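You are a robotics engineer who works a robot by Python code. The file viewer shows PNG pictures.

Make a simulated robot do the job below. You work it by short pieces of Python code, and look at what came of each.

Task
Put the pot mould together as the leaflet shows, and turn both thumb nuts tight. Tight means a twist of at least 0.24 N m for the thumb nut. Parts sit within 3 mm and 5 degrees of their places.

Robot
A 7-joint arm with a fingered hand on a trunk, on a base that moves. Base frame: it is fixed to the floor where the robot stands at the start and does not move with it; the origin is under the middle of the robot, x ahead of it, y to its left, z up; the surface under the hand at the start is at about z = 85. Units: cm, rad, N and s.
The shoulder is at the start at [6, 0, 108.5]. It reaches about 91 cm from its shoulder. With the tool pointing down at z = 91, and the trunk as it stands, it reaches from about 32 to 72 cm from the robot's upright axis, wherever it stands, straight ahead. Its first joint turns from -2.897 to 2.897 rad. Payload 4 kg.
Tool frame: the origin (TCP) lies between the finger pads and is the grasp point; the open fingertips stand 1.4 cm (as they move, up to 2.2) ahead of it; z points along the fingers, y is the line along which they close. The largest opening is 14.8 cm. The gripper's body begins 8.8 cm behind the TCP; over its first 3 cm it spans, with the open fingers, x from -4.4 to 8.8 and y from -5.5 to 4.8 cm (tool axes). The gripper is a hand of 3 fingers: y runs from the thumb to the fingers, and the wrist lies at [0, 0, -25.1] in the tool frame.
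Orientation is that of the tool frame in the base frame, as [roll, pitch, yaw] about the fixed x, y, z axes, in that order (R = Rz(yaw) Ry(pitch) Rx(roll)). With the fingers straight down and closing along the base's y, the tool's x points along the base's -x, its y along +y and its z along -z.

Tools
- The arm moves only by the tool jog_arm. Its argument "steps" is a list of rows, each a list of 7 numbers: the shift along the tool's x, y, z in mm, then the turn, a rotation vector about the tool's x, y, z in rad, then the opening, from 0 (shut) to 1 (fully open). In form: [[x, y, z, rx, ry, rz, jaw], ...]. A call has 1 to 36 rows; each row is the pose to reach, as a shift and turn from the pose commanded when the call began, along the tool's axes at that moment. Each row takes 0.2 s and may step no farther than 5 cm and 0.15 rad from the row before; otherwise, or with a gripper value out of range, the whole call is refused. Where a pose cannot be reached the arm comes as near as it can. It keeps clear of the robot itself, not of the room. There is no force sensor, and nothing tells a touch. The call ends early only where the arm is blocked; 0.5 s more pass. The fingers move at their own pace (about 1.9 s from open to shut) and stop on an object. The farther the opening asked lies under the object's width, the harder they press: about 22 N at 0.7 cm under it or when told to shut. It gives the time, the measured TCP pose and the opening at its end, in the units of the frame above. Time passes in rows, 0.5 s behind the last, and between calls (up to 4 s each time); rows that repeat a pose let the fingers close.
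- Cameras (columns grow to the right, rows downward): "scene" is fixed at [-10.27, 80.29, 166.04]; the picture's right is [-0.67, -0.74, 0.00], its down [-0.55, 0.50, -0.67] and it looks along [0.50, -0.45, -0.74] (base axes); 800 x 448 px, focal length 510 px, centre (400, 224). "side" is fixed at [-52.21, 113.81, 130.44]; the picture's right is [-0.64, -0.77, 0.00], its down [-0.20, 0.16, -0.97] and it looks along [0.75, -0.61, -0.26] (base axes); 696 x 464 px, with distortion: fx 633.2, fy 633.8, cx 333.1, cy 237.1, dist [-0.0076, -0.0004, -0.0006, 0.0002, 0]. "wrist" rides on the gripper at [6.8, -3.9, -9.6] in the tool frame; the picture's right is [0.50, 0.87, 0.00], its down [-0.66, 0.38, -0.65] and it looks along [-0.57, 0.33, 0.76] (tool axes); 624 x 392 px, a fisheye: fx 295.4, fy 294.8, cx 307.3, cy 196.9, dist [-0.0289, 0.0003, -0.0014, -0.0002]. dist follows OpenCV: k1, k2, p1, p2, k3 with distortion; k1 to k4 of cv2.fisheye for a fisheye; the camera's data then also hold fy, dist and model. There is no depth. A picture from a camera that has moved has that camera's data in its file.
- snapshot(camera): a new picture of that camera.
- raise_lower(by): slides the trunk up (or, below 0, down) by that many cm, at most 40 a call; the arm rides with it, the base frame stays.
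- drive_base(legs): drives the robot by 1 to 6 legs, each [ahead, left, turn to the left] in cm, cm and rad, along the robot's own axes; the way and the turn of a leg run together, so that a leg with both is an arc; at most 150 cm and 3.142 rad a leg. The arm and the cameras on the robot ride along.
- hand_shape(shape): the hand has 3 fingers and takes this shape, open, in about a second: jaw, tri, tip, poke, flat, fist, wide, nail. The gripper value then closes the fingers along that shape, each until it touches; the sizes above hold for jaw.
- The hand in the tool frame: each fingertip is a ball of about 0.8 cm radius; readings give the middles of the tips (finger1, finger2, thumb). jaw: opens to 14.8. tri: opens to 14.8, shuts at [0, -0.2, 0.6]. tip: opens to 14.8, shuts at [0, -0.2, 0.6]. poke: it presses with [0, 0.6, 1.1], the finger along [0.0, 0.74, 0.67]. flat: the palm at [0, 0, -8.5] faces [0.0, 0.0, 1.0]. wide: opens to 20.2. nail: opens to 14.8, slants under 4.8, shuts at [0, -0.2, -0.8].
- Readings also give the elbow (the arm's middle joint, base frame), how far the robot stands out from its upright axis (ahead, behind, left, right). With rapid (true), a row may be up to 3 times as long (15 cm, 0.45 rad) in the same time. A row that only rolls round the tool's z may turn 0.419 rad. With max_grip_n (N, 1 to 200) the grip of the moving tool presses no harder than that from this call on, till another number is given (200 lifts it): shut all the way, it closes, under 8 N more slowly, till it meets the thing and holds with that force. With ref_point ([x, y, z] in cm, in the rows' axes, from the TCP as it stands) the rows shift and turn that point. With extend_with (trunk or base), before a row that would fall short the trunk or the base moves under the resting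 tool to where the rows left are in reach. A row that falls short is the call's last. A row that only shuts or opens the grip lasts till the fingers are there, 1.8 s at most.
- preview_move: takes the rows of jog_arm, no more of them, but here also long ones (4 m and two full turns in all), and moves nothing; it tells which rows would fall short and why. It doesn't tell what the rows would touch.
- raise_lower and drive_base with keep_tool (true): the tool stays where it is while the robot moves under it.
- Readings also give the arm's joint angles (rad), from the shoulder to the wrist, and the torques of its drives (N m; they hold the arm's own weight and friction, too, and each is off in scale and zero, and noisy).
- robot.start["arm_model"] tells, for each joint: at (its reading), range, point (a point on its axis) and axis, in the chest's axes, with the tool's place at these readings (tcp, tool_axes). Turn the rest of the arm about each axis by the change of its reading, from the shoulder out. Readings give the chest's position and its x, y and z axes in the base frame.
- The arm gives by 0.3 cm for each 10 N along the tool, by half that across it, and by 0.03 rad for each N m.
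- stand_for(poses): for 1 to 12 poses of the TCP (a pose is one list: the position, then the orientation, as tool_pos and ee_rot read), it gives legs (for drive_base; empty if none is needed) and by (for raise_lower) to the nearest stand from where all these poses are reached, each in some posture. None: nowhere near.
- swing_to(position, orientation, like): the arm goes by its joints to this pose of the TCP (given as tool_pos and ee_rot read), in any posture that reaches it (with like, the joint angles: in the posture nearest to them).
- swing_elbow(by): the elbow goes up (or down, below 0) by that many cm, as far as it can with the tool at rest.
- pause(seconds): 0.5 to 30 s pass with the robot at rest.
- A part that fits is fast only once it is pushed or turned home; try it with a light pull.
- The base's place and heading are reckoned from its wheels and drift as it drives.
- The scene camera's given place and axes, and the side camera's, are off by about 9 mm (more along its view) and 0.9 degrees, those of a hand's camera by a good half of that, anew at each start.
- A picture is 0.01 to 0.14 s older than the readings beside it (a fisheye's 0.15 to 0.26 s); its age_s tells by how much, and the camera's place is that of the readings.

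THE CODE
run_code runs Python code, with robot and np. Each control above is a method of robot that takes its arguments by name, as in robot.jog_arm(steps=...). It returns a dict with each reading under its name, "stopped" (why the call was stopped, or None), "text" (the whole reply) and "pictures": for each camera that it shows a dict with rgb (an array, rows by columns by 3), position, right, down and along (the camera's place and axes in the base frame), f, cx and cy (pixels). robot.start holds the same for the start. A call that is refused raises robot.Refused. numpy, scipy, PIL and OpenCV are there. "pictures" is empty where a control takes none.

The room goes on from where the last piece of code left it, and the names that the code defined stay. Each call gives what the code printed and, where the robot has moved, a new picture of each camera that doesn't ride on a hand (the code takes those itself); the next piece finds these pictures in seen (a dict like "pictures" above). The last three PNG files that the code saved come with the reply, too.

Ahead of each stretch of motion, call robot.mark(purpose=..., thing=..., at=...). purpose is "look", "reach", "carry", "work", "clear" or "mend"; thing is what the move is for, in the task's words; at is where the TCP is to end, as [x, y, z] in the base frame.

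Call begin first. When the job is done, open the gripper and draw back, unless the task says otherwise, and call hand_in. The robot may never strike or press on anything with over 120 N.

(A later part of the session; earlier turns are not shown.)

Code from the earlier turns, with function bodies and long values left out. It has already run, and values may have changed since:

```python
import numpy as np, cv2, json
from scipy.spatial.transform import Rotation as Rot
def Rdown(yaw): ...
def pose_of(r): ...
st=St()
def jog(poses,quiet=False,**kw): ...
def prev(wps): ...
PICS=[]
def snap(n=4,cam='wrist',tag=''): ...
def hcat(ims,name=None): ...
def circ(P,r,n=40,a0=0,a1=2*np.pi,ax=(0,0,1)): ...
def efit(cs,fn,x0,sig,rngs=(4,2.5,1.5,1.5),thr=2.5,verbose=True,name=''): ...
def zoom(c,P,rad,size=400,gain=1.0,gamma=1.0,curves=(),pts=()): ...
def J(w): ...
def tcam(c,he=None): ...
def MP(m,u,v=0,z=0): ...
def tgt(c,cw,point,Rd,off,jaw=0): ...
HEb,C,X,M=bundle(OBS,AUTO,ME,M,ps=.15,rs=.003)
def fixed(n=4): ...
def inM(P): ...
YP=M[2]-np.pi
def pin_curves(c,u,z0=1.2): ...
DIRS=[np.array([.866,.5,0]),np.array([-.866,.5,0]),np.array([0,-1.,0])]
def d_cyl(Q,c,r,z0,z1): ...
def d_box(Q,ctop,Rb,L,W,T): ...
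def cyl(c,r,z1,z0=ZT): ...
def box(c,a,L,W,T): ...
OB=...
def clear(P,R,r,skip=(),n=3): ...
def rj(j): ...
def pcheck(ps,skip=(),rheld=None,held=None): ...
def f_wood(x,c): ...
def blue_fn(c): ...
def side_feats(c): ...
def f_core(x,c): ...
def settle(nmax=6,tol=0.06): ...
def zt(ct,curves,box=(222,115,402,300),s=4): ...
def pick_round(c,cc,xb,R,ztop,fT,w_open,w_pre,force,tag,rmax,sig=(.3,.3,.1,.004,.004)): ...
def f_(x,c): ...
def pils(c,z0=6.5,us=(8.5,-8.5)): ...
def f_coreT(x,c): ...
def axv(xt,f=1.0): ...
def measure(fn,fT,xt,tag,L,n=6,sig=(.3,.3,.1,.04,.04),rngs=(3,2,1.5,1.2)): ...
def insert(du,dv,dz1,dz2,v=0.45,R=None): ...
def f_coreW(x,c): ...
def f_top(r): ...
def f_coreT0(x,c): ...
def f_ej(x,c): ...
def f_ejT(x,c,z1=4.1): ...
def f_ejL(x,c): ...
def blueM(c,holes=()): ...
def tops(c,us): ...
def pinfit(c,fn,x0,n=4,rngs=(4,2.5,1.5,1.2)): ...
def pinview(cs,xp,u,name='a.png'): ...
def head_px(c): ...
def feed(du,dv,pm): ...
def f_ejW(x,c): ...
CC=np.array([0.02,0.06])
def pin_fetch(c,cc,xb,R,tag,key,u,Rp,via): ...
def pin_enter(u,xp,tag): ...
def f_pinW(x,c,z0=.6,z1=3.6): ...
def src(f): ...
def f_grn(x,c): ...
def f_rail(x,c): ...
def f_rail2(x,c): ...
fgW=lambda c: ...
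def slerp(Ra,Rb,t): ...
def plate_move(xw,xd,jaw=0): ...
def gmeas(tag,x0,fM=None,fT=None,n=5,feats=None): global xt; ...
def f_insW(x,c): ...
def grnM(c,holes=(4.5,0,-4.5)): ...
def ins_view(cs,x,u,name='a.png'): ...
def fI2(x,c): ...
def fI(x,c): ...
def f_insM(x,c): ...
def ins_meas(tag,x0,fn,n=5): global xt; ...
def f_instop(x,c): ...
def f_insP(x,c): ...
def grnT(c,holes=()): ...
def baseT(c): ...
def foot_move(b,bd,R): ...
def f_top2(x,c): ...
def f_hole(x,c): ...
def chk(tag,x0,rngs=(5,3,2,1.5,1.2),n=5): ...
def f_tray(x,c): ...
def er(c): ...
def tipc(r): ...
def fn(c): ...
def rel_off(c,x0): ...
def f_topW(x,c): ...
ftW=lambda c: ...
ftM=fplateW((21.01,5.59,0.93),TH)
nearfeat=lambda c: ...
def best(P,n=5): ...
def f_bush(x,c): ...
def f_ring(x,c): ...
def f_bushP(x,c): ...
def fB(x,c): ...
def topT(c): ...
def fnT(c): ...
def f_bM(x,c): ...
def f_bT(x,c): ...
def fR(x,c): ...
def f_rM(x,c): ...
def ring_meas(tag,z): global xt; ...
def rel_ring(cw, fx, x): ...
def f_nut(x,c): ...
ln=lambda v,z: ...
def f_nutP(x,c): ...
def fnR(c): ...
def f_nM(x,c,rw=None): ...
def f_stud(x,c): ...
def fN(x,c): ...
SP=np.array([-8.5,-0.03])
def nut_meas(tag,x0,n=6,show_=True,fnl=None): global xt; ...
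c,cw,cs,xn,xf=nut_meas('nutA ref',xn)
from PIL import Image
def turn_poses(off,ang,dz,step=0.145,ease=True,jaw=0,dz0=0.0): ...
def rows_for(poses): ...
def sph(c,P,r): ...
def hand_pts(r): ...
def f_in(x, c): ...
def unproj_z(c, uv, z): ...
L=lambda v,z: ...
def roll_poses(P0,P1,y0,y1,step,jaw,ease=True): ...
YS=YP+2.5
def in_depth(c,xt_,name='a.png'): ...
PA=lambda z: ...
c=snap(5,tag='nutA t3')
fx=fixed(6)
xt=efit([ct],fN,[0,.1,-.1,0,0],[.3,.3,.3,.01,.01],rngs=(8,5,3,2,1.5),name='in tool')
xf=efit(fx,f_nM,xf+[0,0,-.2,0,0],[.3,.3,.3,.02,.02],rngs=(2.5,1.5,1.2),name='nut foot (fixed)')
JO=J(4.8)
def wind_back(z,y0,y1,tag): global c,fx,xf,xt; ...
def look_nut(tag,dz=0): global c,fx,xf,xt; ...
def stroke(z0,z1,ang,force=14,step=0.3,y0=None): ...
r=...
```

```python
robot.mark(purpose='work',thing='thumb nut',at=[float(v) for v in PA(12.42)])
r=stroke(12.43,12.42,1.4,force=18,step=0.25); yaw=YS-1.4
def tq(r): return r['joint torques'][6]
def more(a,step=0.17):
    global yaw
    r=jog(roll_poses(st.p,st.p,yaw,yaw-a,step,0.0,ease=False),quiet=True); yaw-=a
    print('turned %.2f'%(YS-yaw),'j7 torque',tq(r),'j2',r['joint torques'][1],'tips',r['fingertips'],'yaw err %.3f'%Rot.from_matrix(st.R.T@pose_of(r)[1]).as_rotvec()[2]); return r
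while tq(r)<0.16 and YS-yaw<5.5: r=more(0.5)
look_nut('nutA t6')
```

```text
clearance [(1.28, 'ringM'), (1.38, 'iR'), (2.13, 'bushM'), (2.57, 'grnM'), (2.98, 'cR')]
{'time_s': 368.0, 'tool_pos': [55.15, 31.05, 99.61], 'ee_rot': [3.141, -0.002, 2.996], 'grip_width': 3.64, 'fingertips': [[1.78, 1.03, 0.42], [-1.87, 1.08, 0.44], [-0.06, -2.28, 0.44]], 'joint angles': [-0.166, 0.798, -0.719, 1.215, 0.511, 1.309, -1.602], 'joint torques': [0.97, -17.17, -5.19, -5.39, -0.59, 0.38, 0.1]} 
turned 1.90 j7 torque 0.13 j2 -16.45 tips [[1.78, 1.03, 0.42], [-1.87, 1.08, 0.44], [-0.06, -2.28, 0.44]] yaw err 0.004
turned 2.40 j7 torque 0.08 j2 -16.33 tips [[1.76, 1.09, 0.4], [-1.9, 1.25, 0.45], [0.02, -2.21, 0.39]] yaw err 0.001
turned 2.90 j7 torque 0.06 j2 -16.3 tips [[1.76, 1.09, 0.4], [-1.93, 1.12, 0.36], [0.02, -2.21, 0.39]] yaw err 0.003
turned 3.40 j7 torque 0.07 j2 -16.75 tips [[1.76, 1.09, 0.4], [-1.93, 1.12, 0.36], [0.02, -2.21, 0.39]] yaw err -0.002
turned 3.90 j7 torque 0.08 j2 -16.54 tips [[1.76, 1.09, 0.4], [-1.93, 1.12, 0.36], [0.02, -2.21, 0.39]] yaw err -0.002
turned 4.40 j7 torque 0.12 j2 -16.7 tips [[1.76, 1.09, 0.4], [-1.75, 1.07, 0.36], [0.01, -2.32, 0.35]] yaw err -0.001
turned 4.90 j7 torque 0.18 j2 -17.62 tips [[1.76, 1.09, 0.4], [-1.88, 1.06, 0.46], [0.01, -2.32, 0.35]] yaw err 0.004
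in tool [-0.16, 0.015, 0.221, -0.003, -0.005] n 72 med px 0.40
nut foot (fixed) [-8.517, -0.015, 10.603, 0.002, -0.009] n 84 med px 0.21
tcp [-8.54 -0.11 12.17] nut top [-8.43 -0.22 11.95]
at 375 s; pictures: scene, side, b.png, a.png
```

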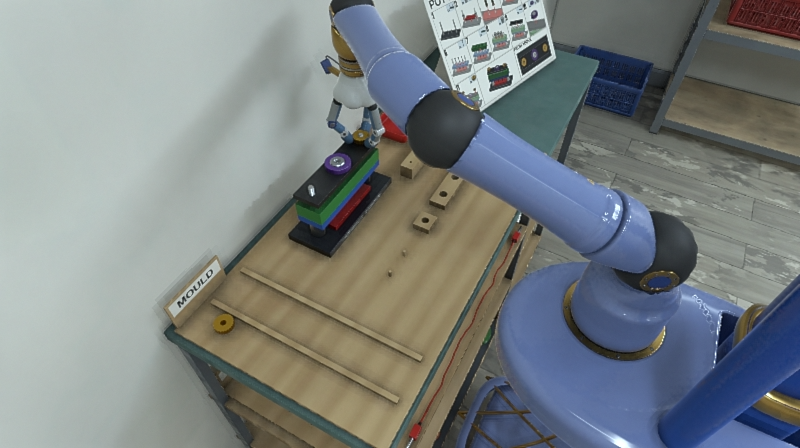

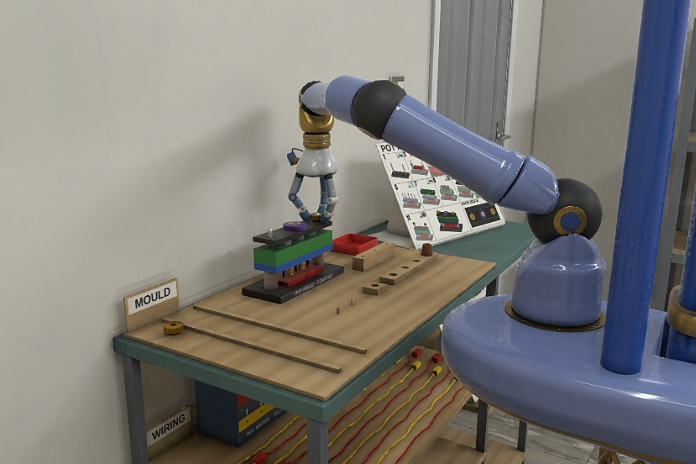

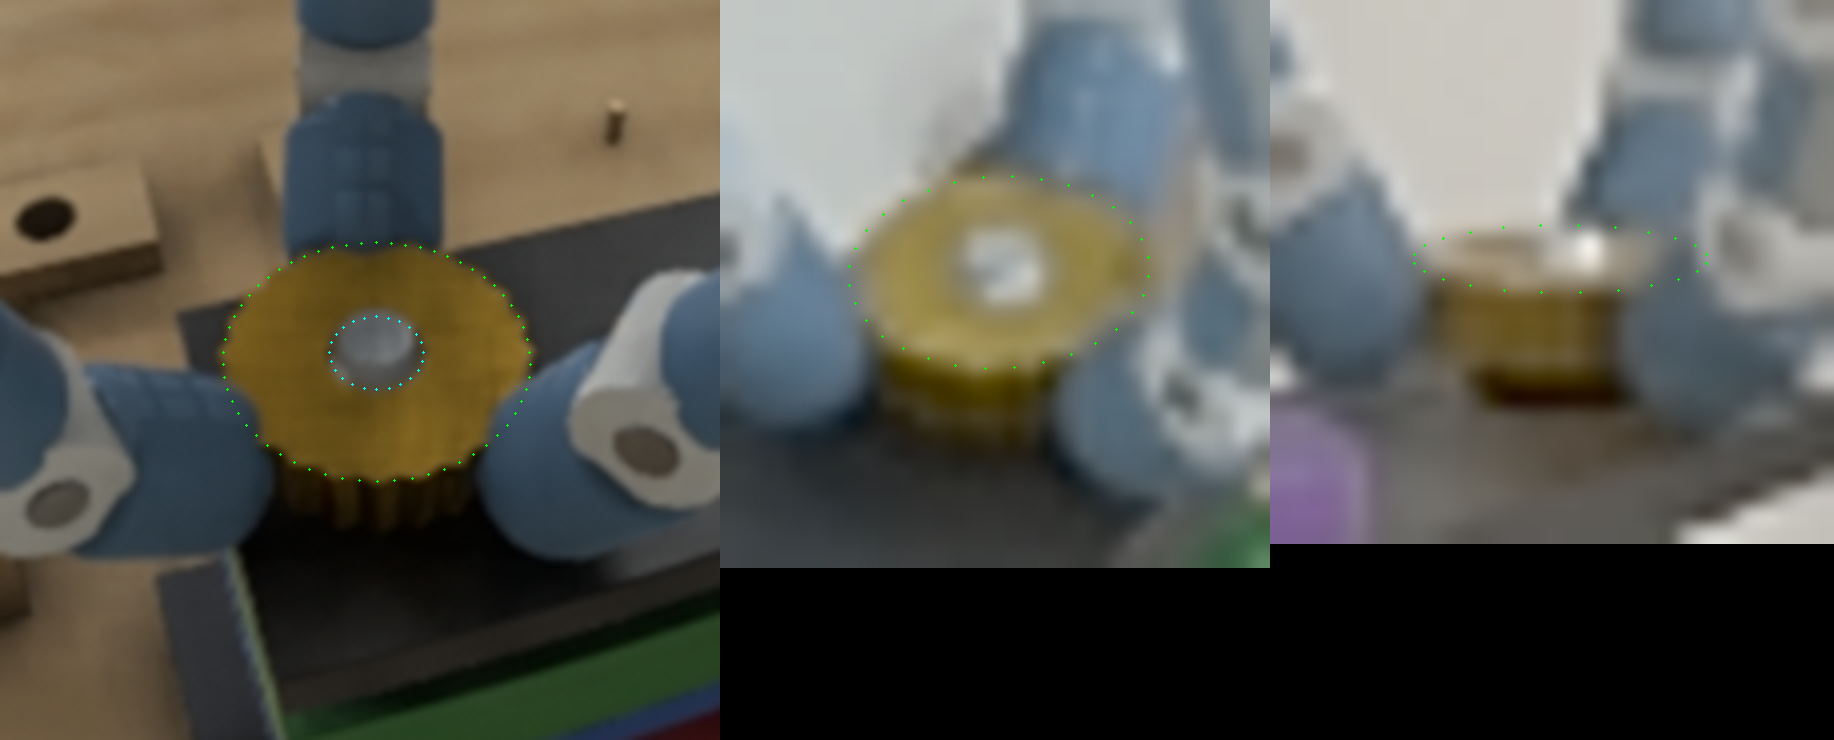

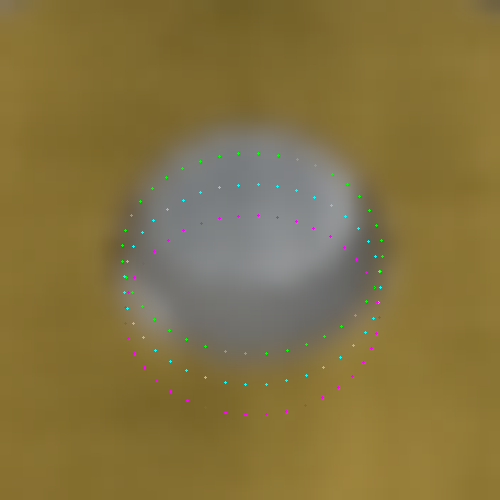

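```python
while tq(r)<0.45 and YS-yaw<5.95: r=more(0.27,0.14)
look_nut('nutA t7')
```

```text
turned 5.17 j7 torque 0.13 j2 -18.6 tips [[1.76, 1.09, 0.4], [-1.88, 1.06, 0.46], [0.01, -2.17, 0.41]] yaw err -0.001
turned 5.44 j7 torque 0.15 j2 -17.3 tips [[1.76, 1.09, 0.4], [-1.88, 1.06, 0.46], [0.01, -2.17, 0.41]] yaw err -0.002
turned 5.71 j7 torque 0.13 j2 -17.39 tips [[1.76, 1.09, 0.4], [-1.88, 1.06, 0.46], [0.01, -2.17, 0.41]] yaw err -0.005
turned 5.98 j7 torque 0.15 j2 -18.9 tips [[1.76, 1.09, 0.4], [-1.88, 1.06, 0.46], [0.01, -2.17, 0.41]] yaw err -0.007
in tool [-0.135, 0.018, 0.181, 0.001, -0.006] n 69 med px 0.32
nut foot (fixed) [-8.7, -0.107, 10.567, -0.002, -0.002] n 78 med px 0.30
tcp [-8.42 -0.08 12.23] nut top [-8.29 -0.05 12.05]
at 378 s; pictures: scene, side, b.png, a.png
```

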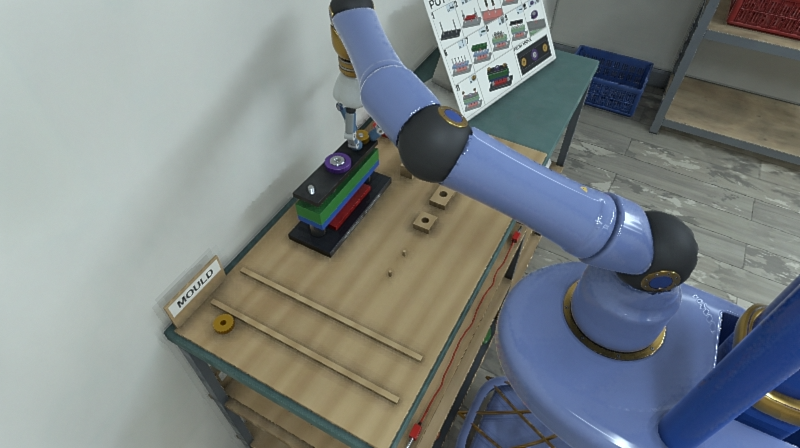

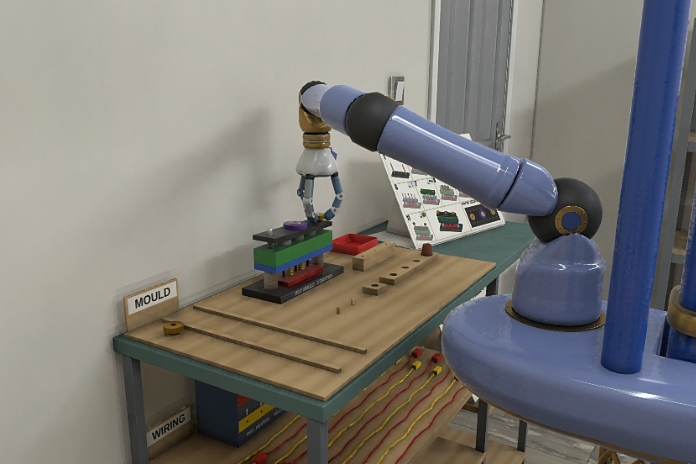

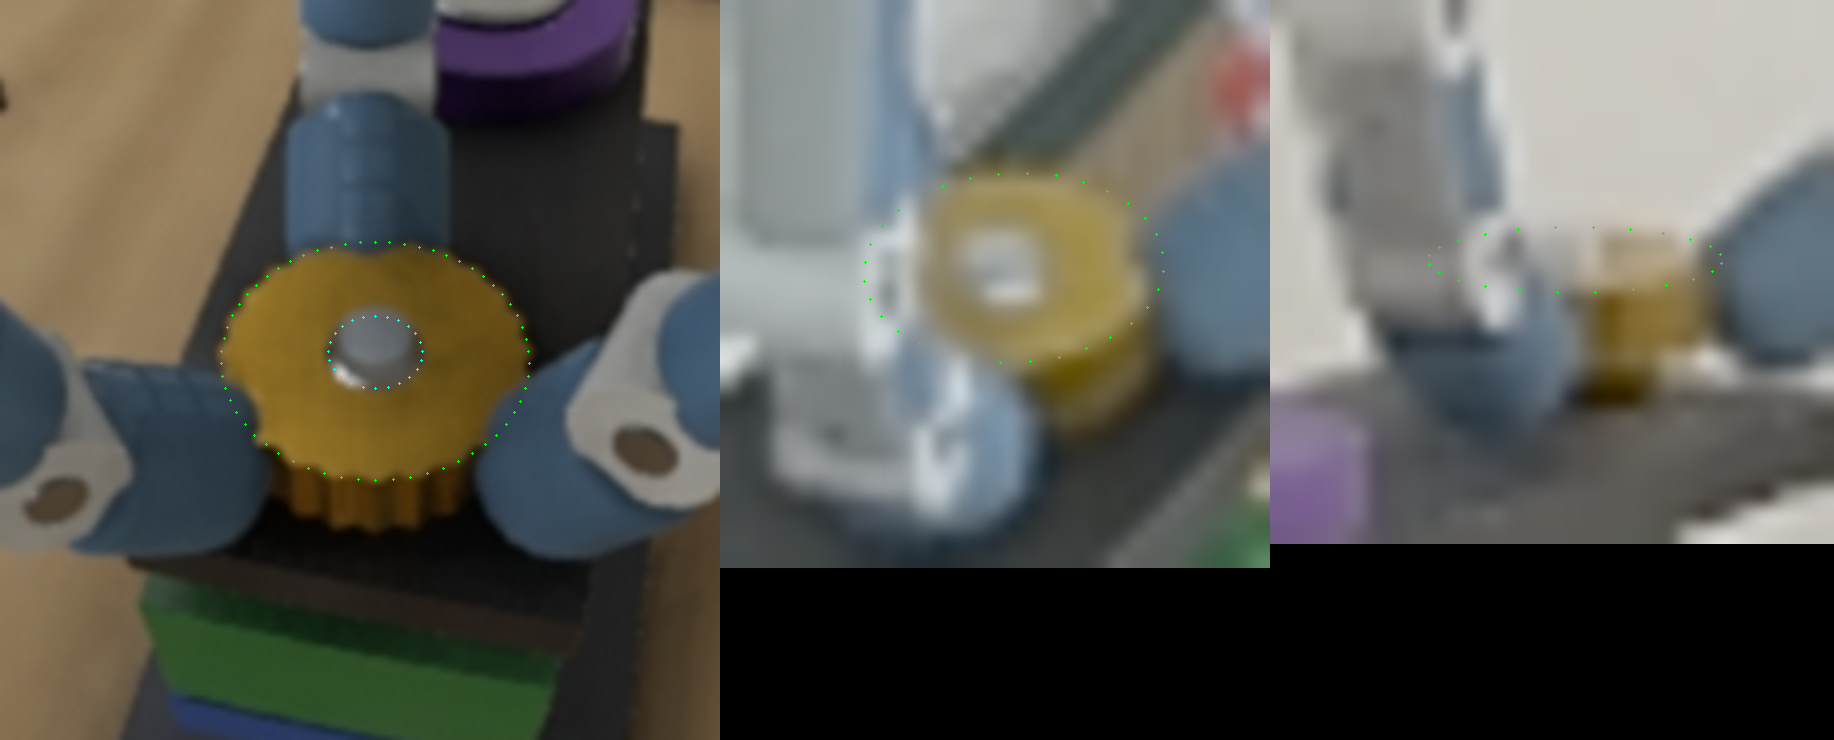

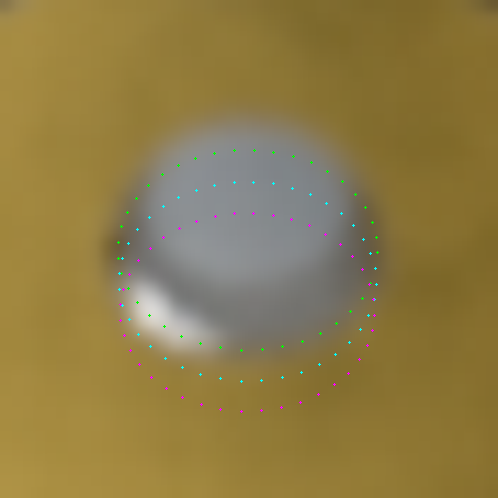

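```python
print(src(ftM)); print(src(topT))
fx=fixed(12)
print([ (i,p['tag']) for i,p in enumerate(PICS)][-12:])
ims=[zoom(cs[2],MP(M,0,0,8),13,950,gamma=.7),zoom(fx[1],MP(M,0,0,8),13,950,gamma=.7)]
hcat(ims,'a.png')
ims=[zoom(cs[1],MP(M,0,0,8),13,950,gamma=.7),zoom(fx[0],MP(M,0,0,8),13,950,gamma=.7)]
hcat(ims,'b.png')
```

```text
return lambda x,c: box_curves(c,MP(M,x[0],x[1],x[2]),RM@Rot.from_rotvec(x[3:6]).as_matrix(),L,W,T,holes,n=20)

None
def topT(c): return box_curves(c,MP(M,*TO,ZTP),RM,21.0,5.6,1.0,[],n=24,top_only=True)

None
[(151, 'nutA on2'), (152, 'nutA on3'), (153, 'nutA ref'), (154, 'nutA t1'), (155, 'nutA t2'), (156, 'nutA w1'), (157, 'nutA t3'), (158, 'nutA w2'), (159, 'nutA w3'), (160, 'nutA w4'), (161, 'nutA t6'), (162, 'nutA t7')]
at 378 s; pictures: a.png, b.png
```

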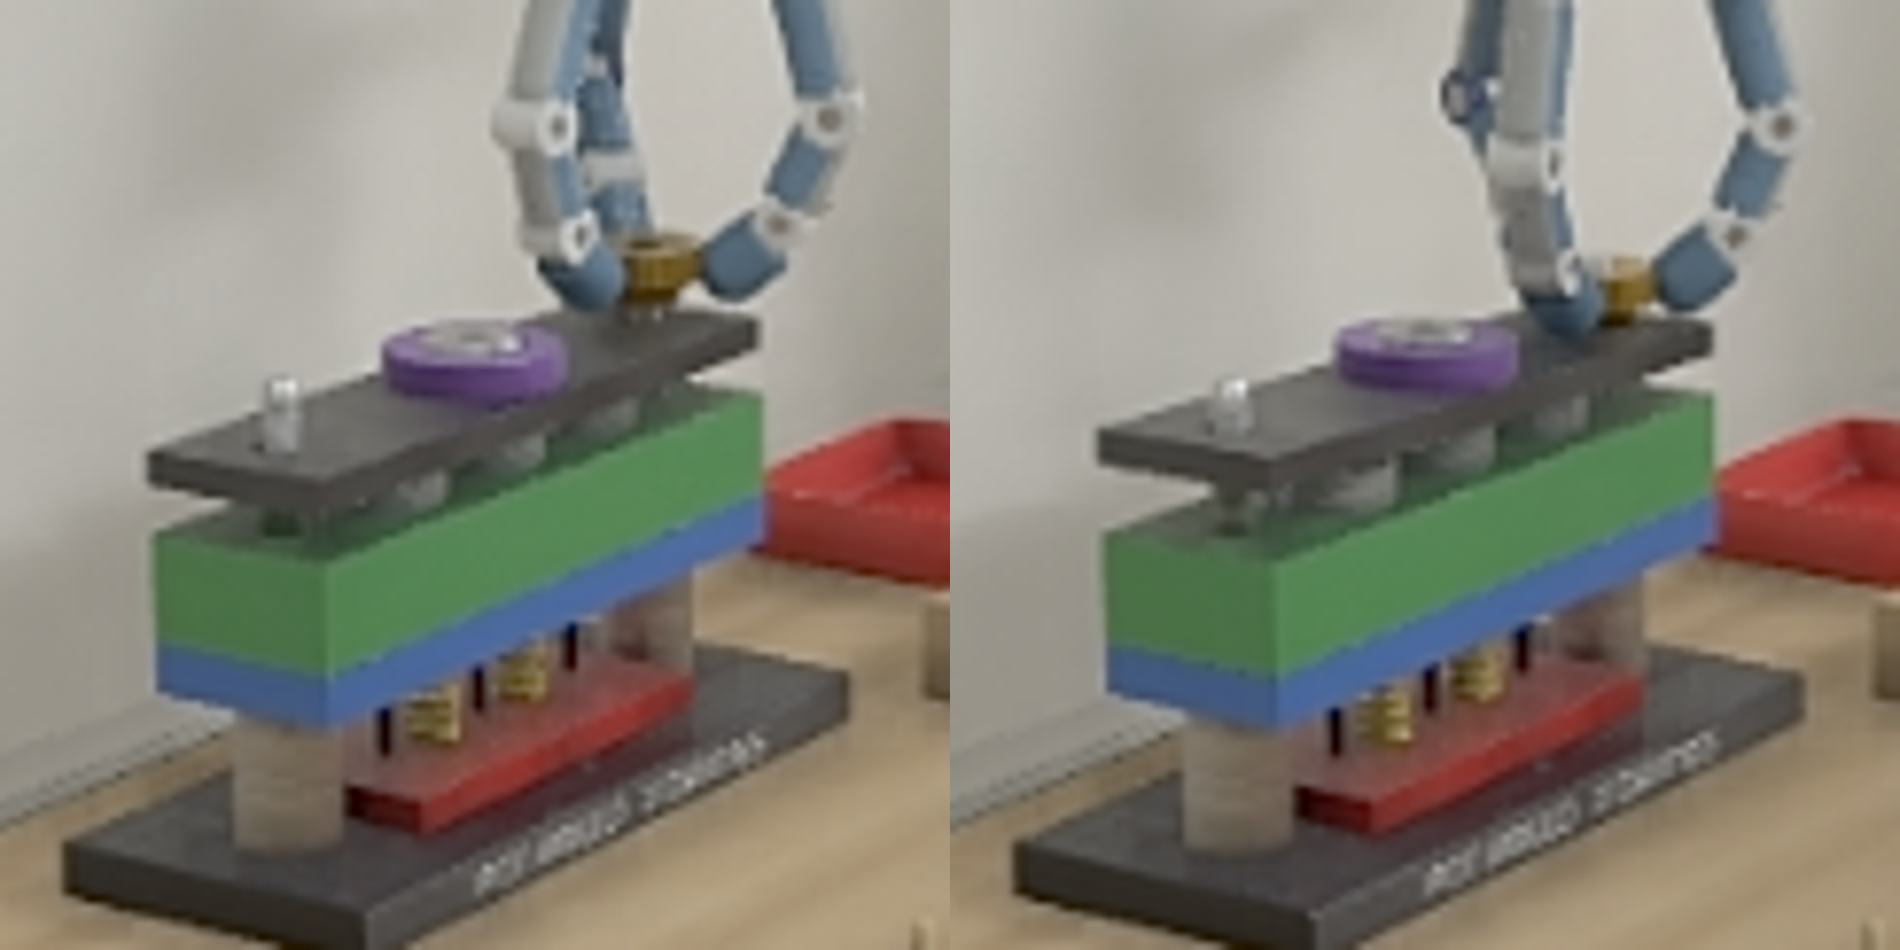

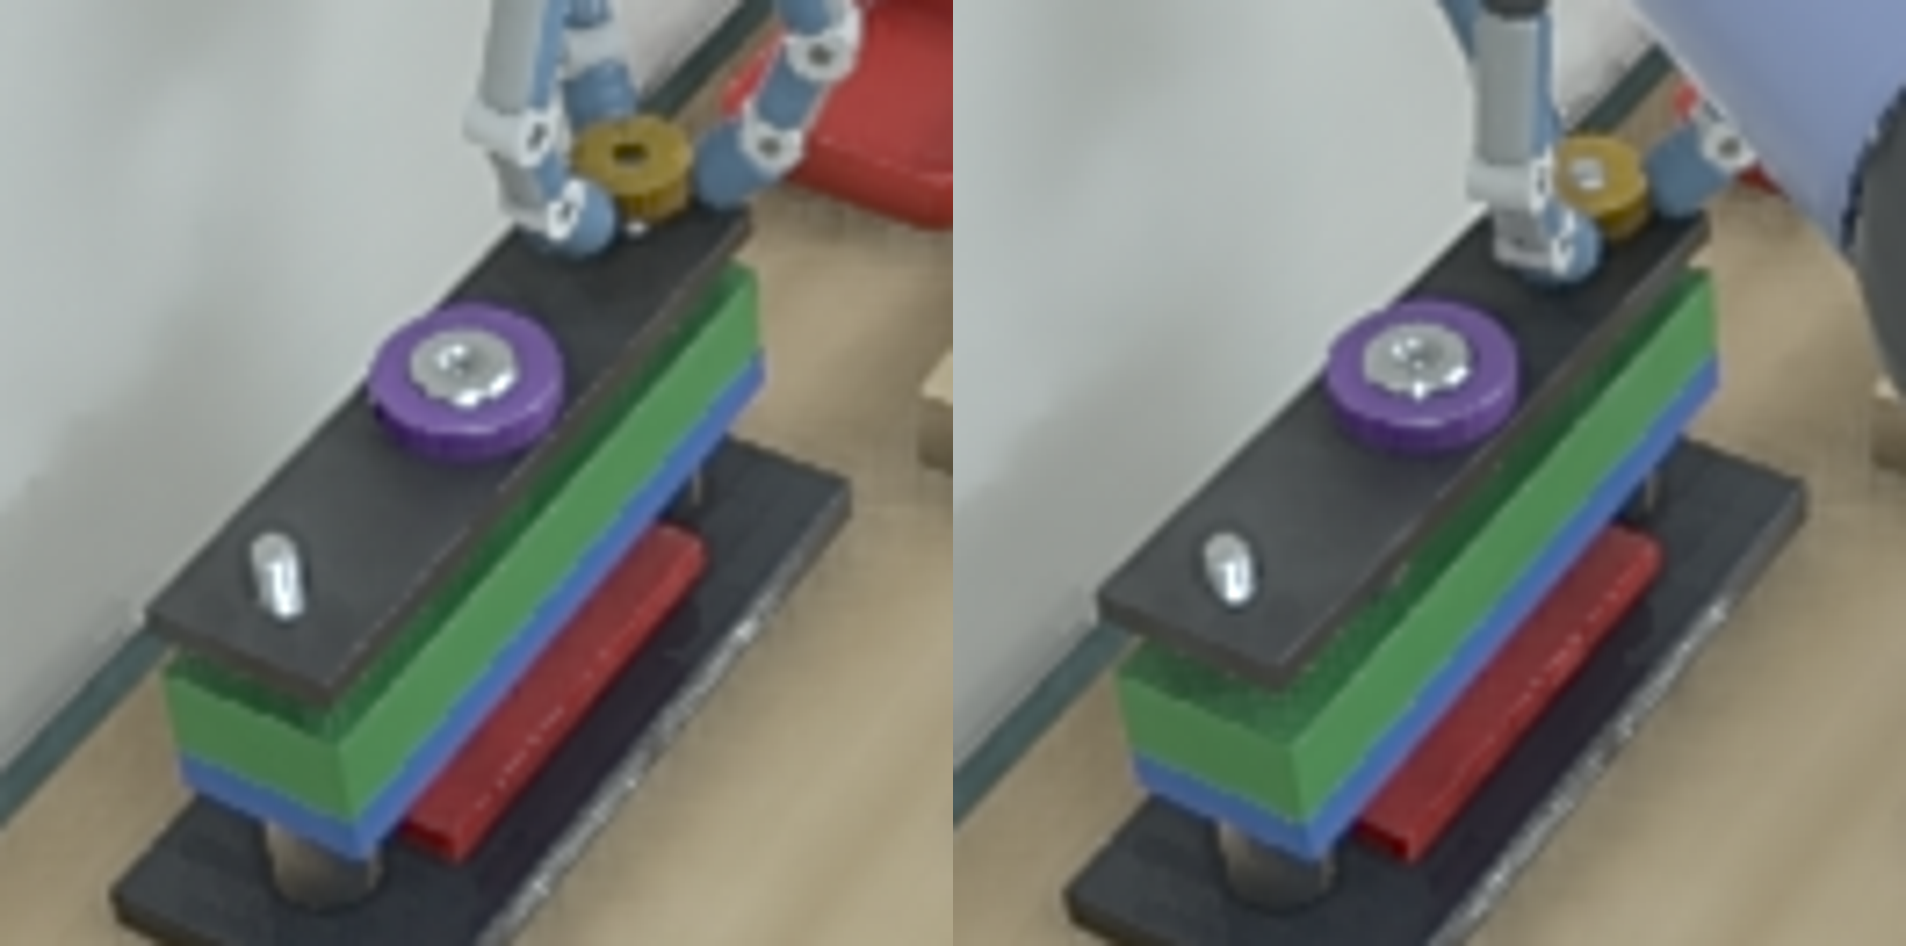

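```python
import inspect
print(ftM.__closure__ and [q.cell_contents for q in ftM.__closure__])
def plate(fxs,x0,name):
    x=efit(fxs,ftM,x0,[.05,.05,.3,.01,.05,.003],rngs=(3,2,1.5,1.2),name=name)
    R=Rot.from_rotvec(x[3:6]).as_matrix(); print('  top z at u=-8.5,-5.9,0,8.5',[round(float(x[2]+(R@[u,0,0])[2]),3) for u in(-8.5,-5.9,0,8.5)]); return x
p0=plate(cs[1:],[0,-.03,10.67,0,0,0],'before'); p1=plate(fx,[0,-.03,10.87,0,-.035,0],'now')
hcat([zoom(q,MP(M,0,0,10),12,950,gamma=.7,curves=ftM(p1,q)) for q in fx],'a.png')
print({k:inM(X[k]) for k in X if k.startswith('i')})
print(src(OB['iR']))
```

```text
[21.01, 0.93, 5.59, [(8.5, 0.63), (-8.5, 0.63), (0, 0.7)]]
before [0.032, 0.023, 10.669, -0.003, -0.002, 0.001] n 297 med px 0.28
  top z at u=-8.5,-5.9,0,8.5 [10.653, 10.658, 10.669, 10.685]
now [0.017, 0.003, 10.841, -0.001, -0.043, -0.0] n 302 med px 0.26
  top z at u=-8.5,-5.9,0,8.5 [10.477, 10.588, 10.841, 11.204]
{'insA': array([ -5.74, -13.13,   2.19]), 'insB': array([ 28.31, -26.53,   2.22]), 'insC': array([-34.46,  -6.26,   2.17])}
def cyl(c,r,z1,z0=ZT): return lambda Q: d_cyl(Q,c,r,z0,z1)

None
at 378 s; pictures: a.png
```

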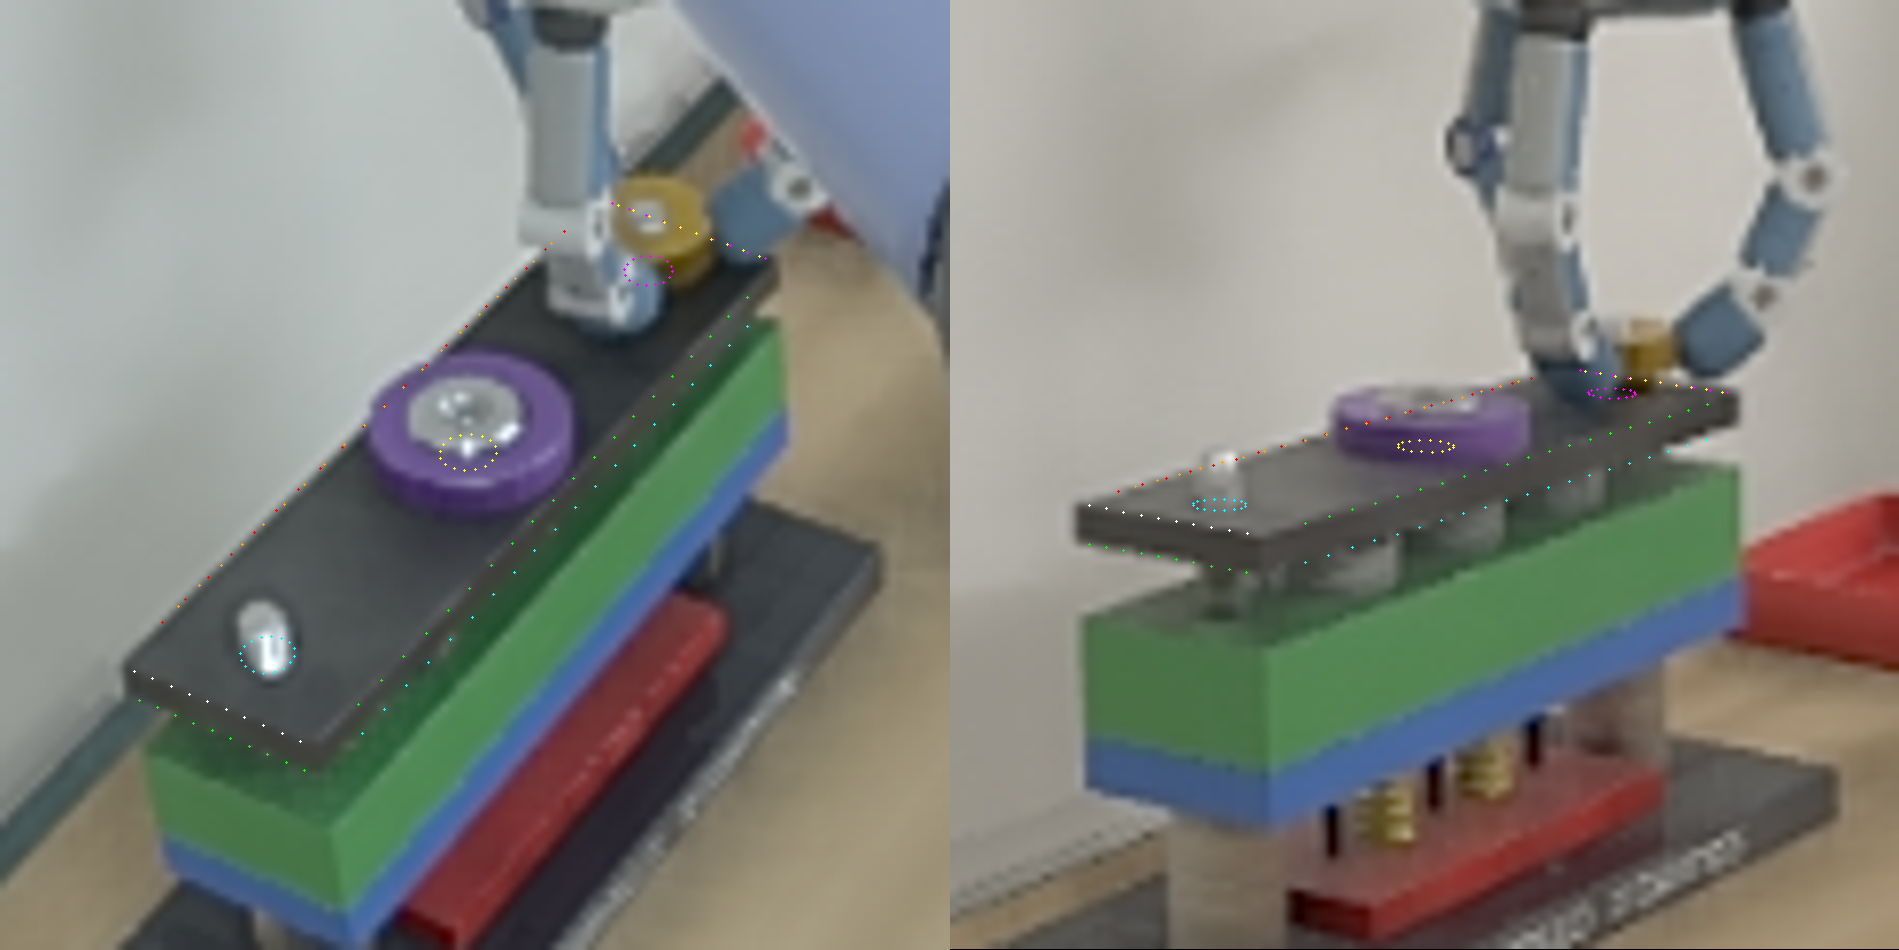

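```python
robot.mark(purpose='mend',thing='thumb nut',at=[float(v) for v in PA(12.46)])
r=jog(roll_poses(st.p,PA(12.46),yaw,yaw+3.2,0.25,0.0)); yaw+=3.2
fx=fixed(12); p2=plate(fx,[0,-.03,10.72,0,-.012,0],'now')
hcat([zoom(q,MP(M,0,0,10),12,950,gamma=.7,curves=ftM(p2,q)) for q in fx],'a.png')
```

```text
{'time_s': 381.6, 'tool_pos': [55.12, 31.01, 99.7], 'ee_rot': [3.137, 0.003, 1.623], 'grip_width': 3.56, 'fingertips': [[1.76, 1.09, 0.4], [-1.88, 1.06, 0.46], [0.01, -2.17, 0.41]], 'joint angles': [-0.283, 0.888, -0.988, 1.218, 0.721, 1.381, -0.342], 'joint torques': [0.23, -17.09, -5.2, -4.59, -0.32, 0.83, 0.0]} 
now [0.091, -0.063, 10.602, 0.007, -0.01, 0.003] n 289 med px 0.31
  top z at u=-8.5,-5.9,0,8.5 [10.518, 10.543, 10.602, 10.686]
at 382 s; pictures: scene, side, a.png
```

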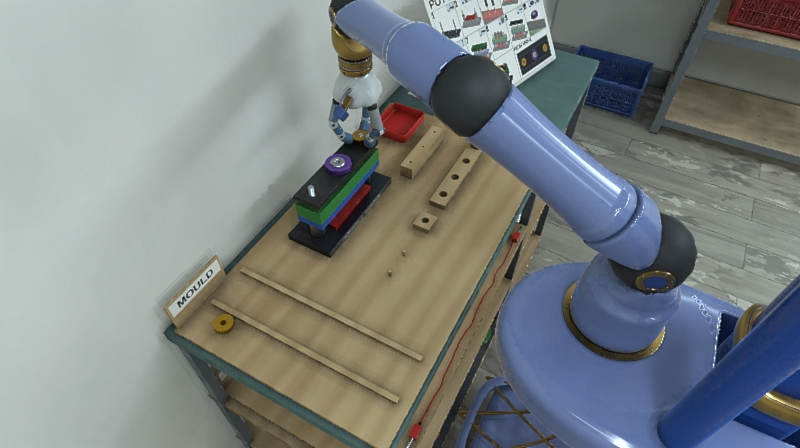

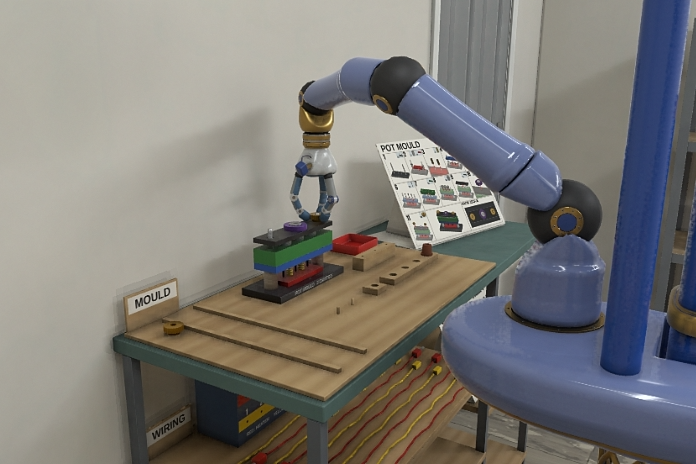

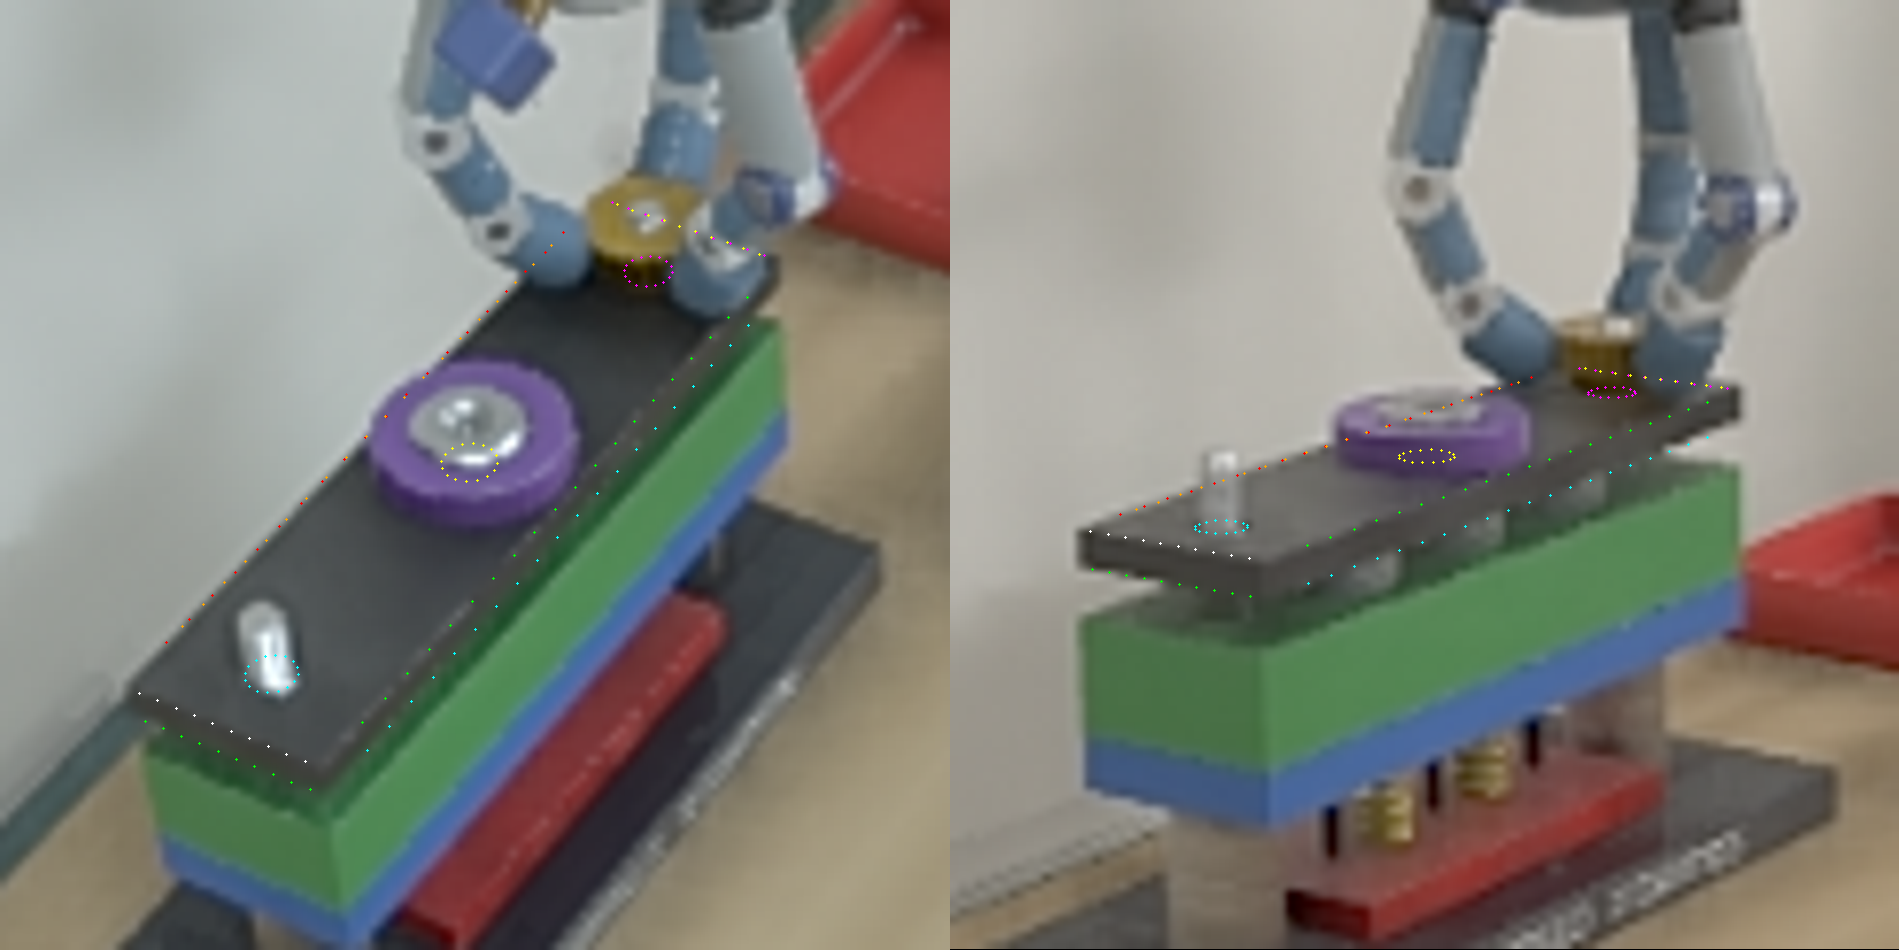

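```python
def plate2(fxs,x0,name,sig=(.01,.01,.3,.001,.05,.001)):
    fn=lambda x,c: ftM(x,c)[:-3]
    x=efit(fxs,fn,x0,sig,rngs=(2,1.5,1.2),name=name)
    R=Rot.from_rotvec(x[3:6]).as_matrix(); print('  top z at u=-8.5,-5.9,0,8.5',[round(float(x[2]+(R@[u,0,0])[2]),3) for u in(-8.5,-5.9,0,8.5)]); return x
plate2(cs[1:],p0,'before'); plate2(fx,p0,'now'); plate2(cs[2:],p0,'before side'); plate2(fx[1:],p0,'now side')
ims=[]
for q in (cs[2],fx[1]):
    ims.append(hcat([zoom(q,MP(M,10,-2,9.5),3,460,gamma=.7,curves=ftM(p0,q)[:-3]),zoom(q,MP(M,-9.5,-2.8,9.5),3,460,gamma=.7,curves=ftM(p0,q)[:-3]),zoom(q,MP(M,0,-2.8,9.5),3,460,gamma=.7,curves=ftM(p0,q)[:-3])]))
o=Image.new('RGB',(ims[0].width,ims[0].height*2)); o.paste(ims[0],(0,0)); o.paste(ims[1],(0,ims[0].height)); o.save('a.png')
```

```text
before [0.031, 0.025, 10.664, -0.003, -0.002, 0.002] n 220 med px 0.20
  top z at u=-8.5,-5.9,0,8.5 [10.643, 10.649, 10.664, 10.684]
now [0.033, 0.01, 10.545, -0.002, -0.011, 0.002] n 223 med px 0.34
  top z at u=-8.5,-5.9,0,8.5 [10.453, 10.481, 10.545, 10.638]
before side [0.034, 0.026, 10.659, -0.003, -0.003, 0.001] n 112 med px 0.17
  top z at u=-8.5,-5.9,0,8.5 [10.632, 10.64, 10.659, 10.685]
now side [0.031, 0.022, 10.619, -0.003, -0.003, 0.002] n 111 med px 0.24
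  top z at u=-8.5,-5.9,0,8.5 [10.593, 10.601, 10.619, 10.646]
at 382 s; pictures: a.png
```

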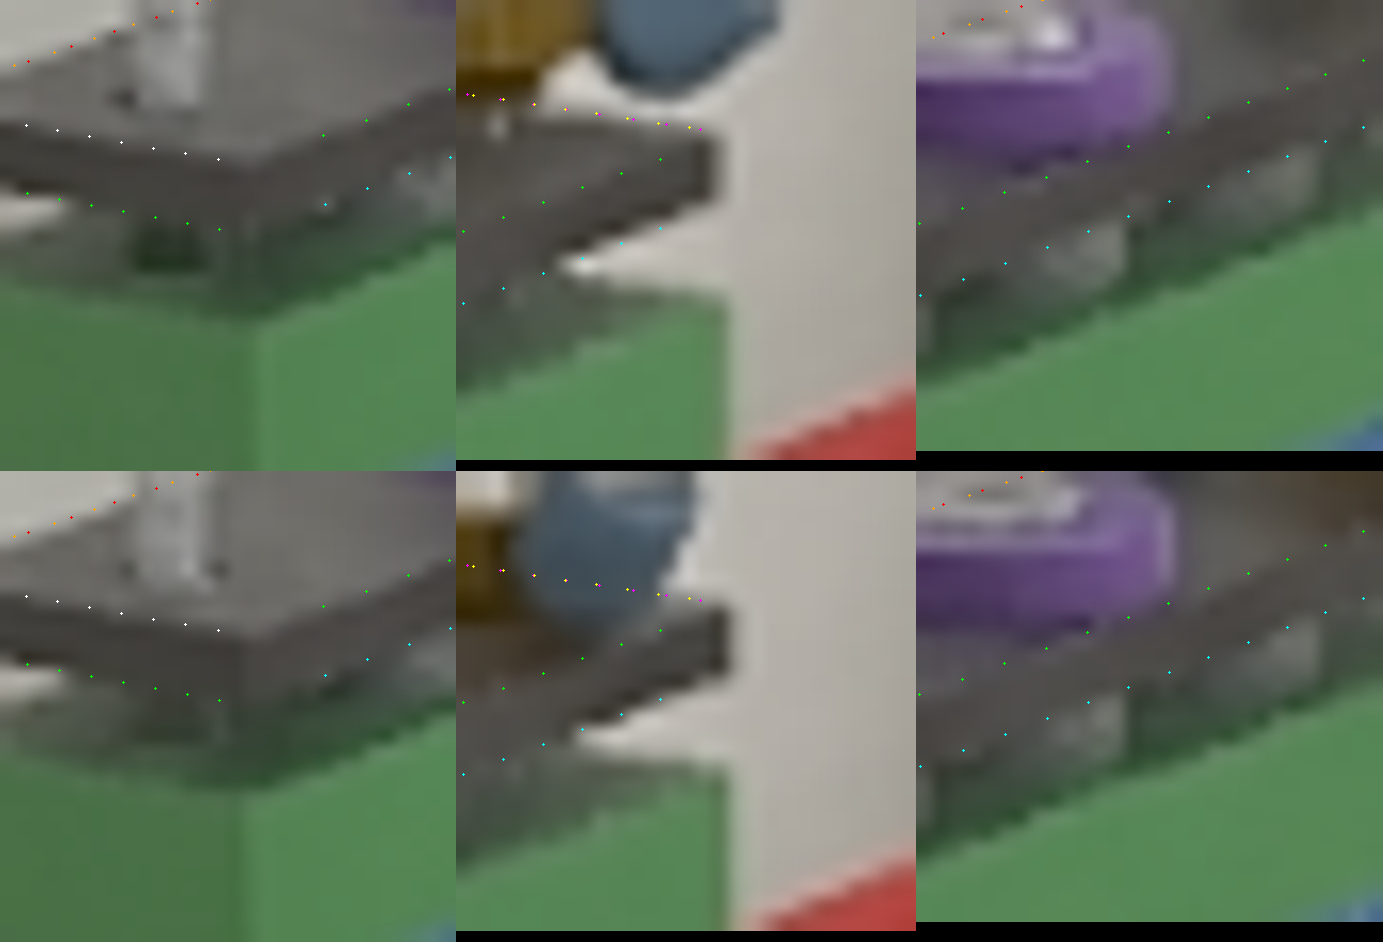

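```python
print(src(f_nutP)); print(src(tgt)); print(DIRS, CC)
nb=np.array(X['nutB']); print(inM(nb))
for y in np.arange(2.2,3.0,.1):
    print(round(y,2),[clear(nb+[0,0,dz],Rdown(YP+y),rj(J(w)),skip=('nutB','board'),n=2) for w,dz in((4.6,.2),(4.3,.3))])
Rb=Rdown(YP+2.6)
wps=[(st.p+[0,0,3.5],st.R,JO),(MP(M,12,-3,16.5),Rdown(YP+1.2),JO),(nb+[0,0,4.5],Rb,JO),(nb+[0,0,.25],Rb,JO)]
r=prev(wps)
hcat([zoom(q,nb,7,900,gamma=.8,curves=[circ(nb,1.68,30)]) for q in fx],'a.png')
```

```text
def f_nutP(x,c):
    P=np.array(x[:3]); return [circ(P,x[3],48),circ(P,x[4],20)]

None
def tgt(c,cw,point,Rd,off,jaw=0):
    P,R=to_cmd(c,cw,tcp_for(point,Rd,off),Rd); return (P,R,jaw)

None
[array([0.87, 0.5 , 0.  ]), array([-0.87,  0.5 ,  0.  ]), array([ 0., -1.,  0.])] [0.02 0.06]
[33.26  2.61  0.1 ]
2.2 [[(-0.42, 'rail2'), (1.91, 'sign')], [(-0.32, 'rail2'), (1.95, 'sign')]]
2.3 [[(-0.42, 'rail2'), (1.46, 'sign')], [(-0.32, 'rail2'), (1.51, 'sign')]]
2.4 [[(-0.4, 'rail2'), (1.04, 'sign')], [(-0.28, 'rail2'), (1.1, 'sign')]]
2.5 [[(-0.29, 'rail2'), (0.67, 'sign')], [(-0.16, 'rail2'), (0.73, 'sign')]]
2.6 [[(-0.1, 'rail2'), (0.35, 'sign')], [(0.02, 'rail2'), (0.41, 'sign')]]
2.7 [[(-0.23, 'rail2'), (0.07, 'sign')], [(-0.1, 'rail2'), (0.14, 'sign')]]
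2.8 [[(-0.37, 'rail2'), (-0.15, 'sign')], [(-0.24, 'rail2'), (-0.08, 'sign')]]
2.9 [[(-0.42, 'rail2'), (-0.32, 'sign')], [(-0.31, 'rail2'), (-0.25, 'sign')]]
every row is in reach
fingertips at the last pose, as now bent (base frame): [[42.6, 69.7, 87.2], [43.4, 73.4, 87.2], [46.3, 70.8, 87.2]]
at 382 s; pictures: scene, side, a.png
```

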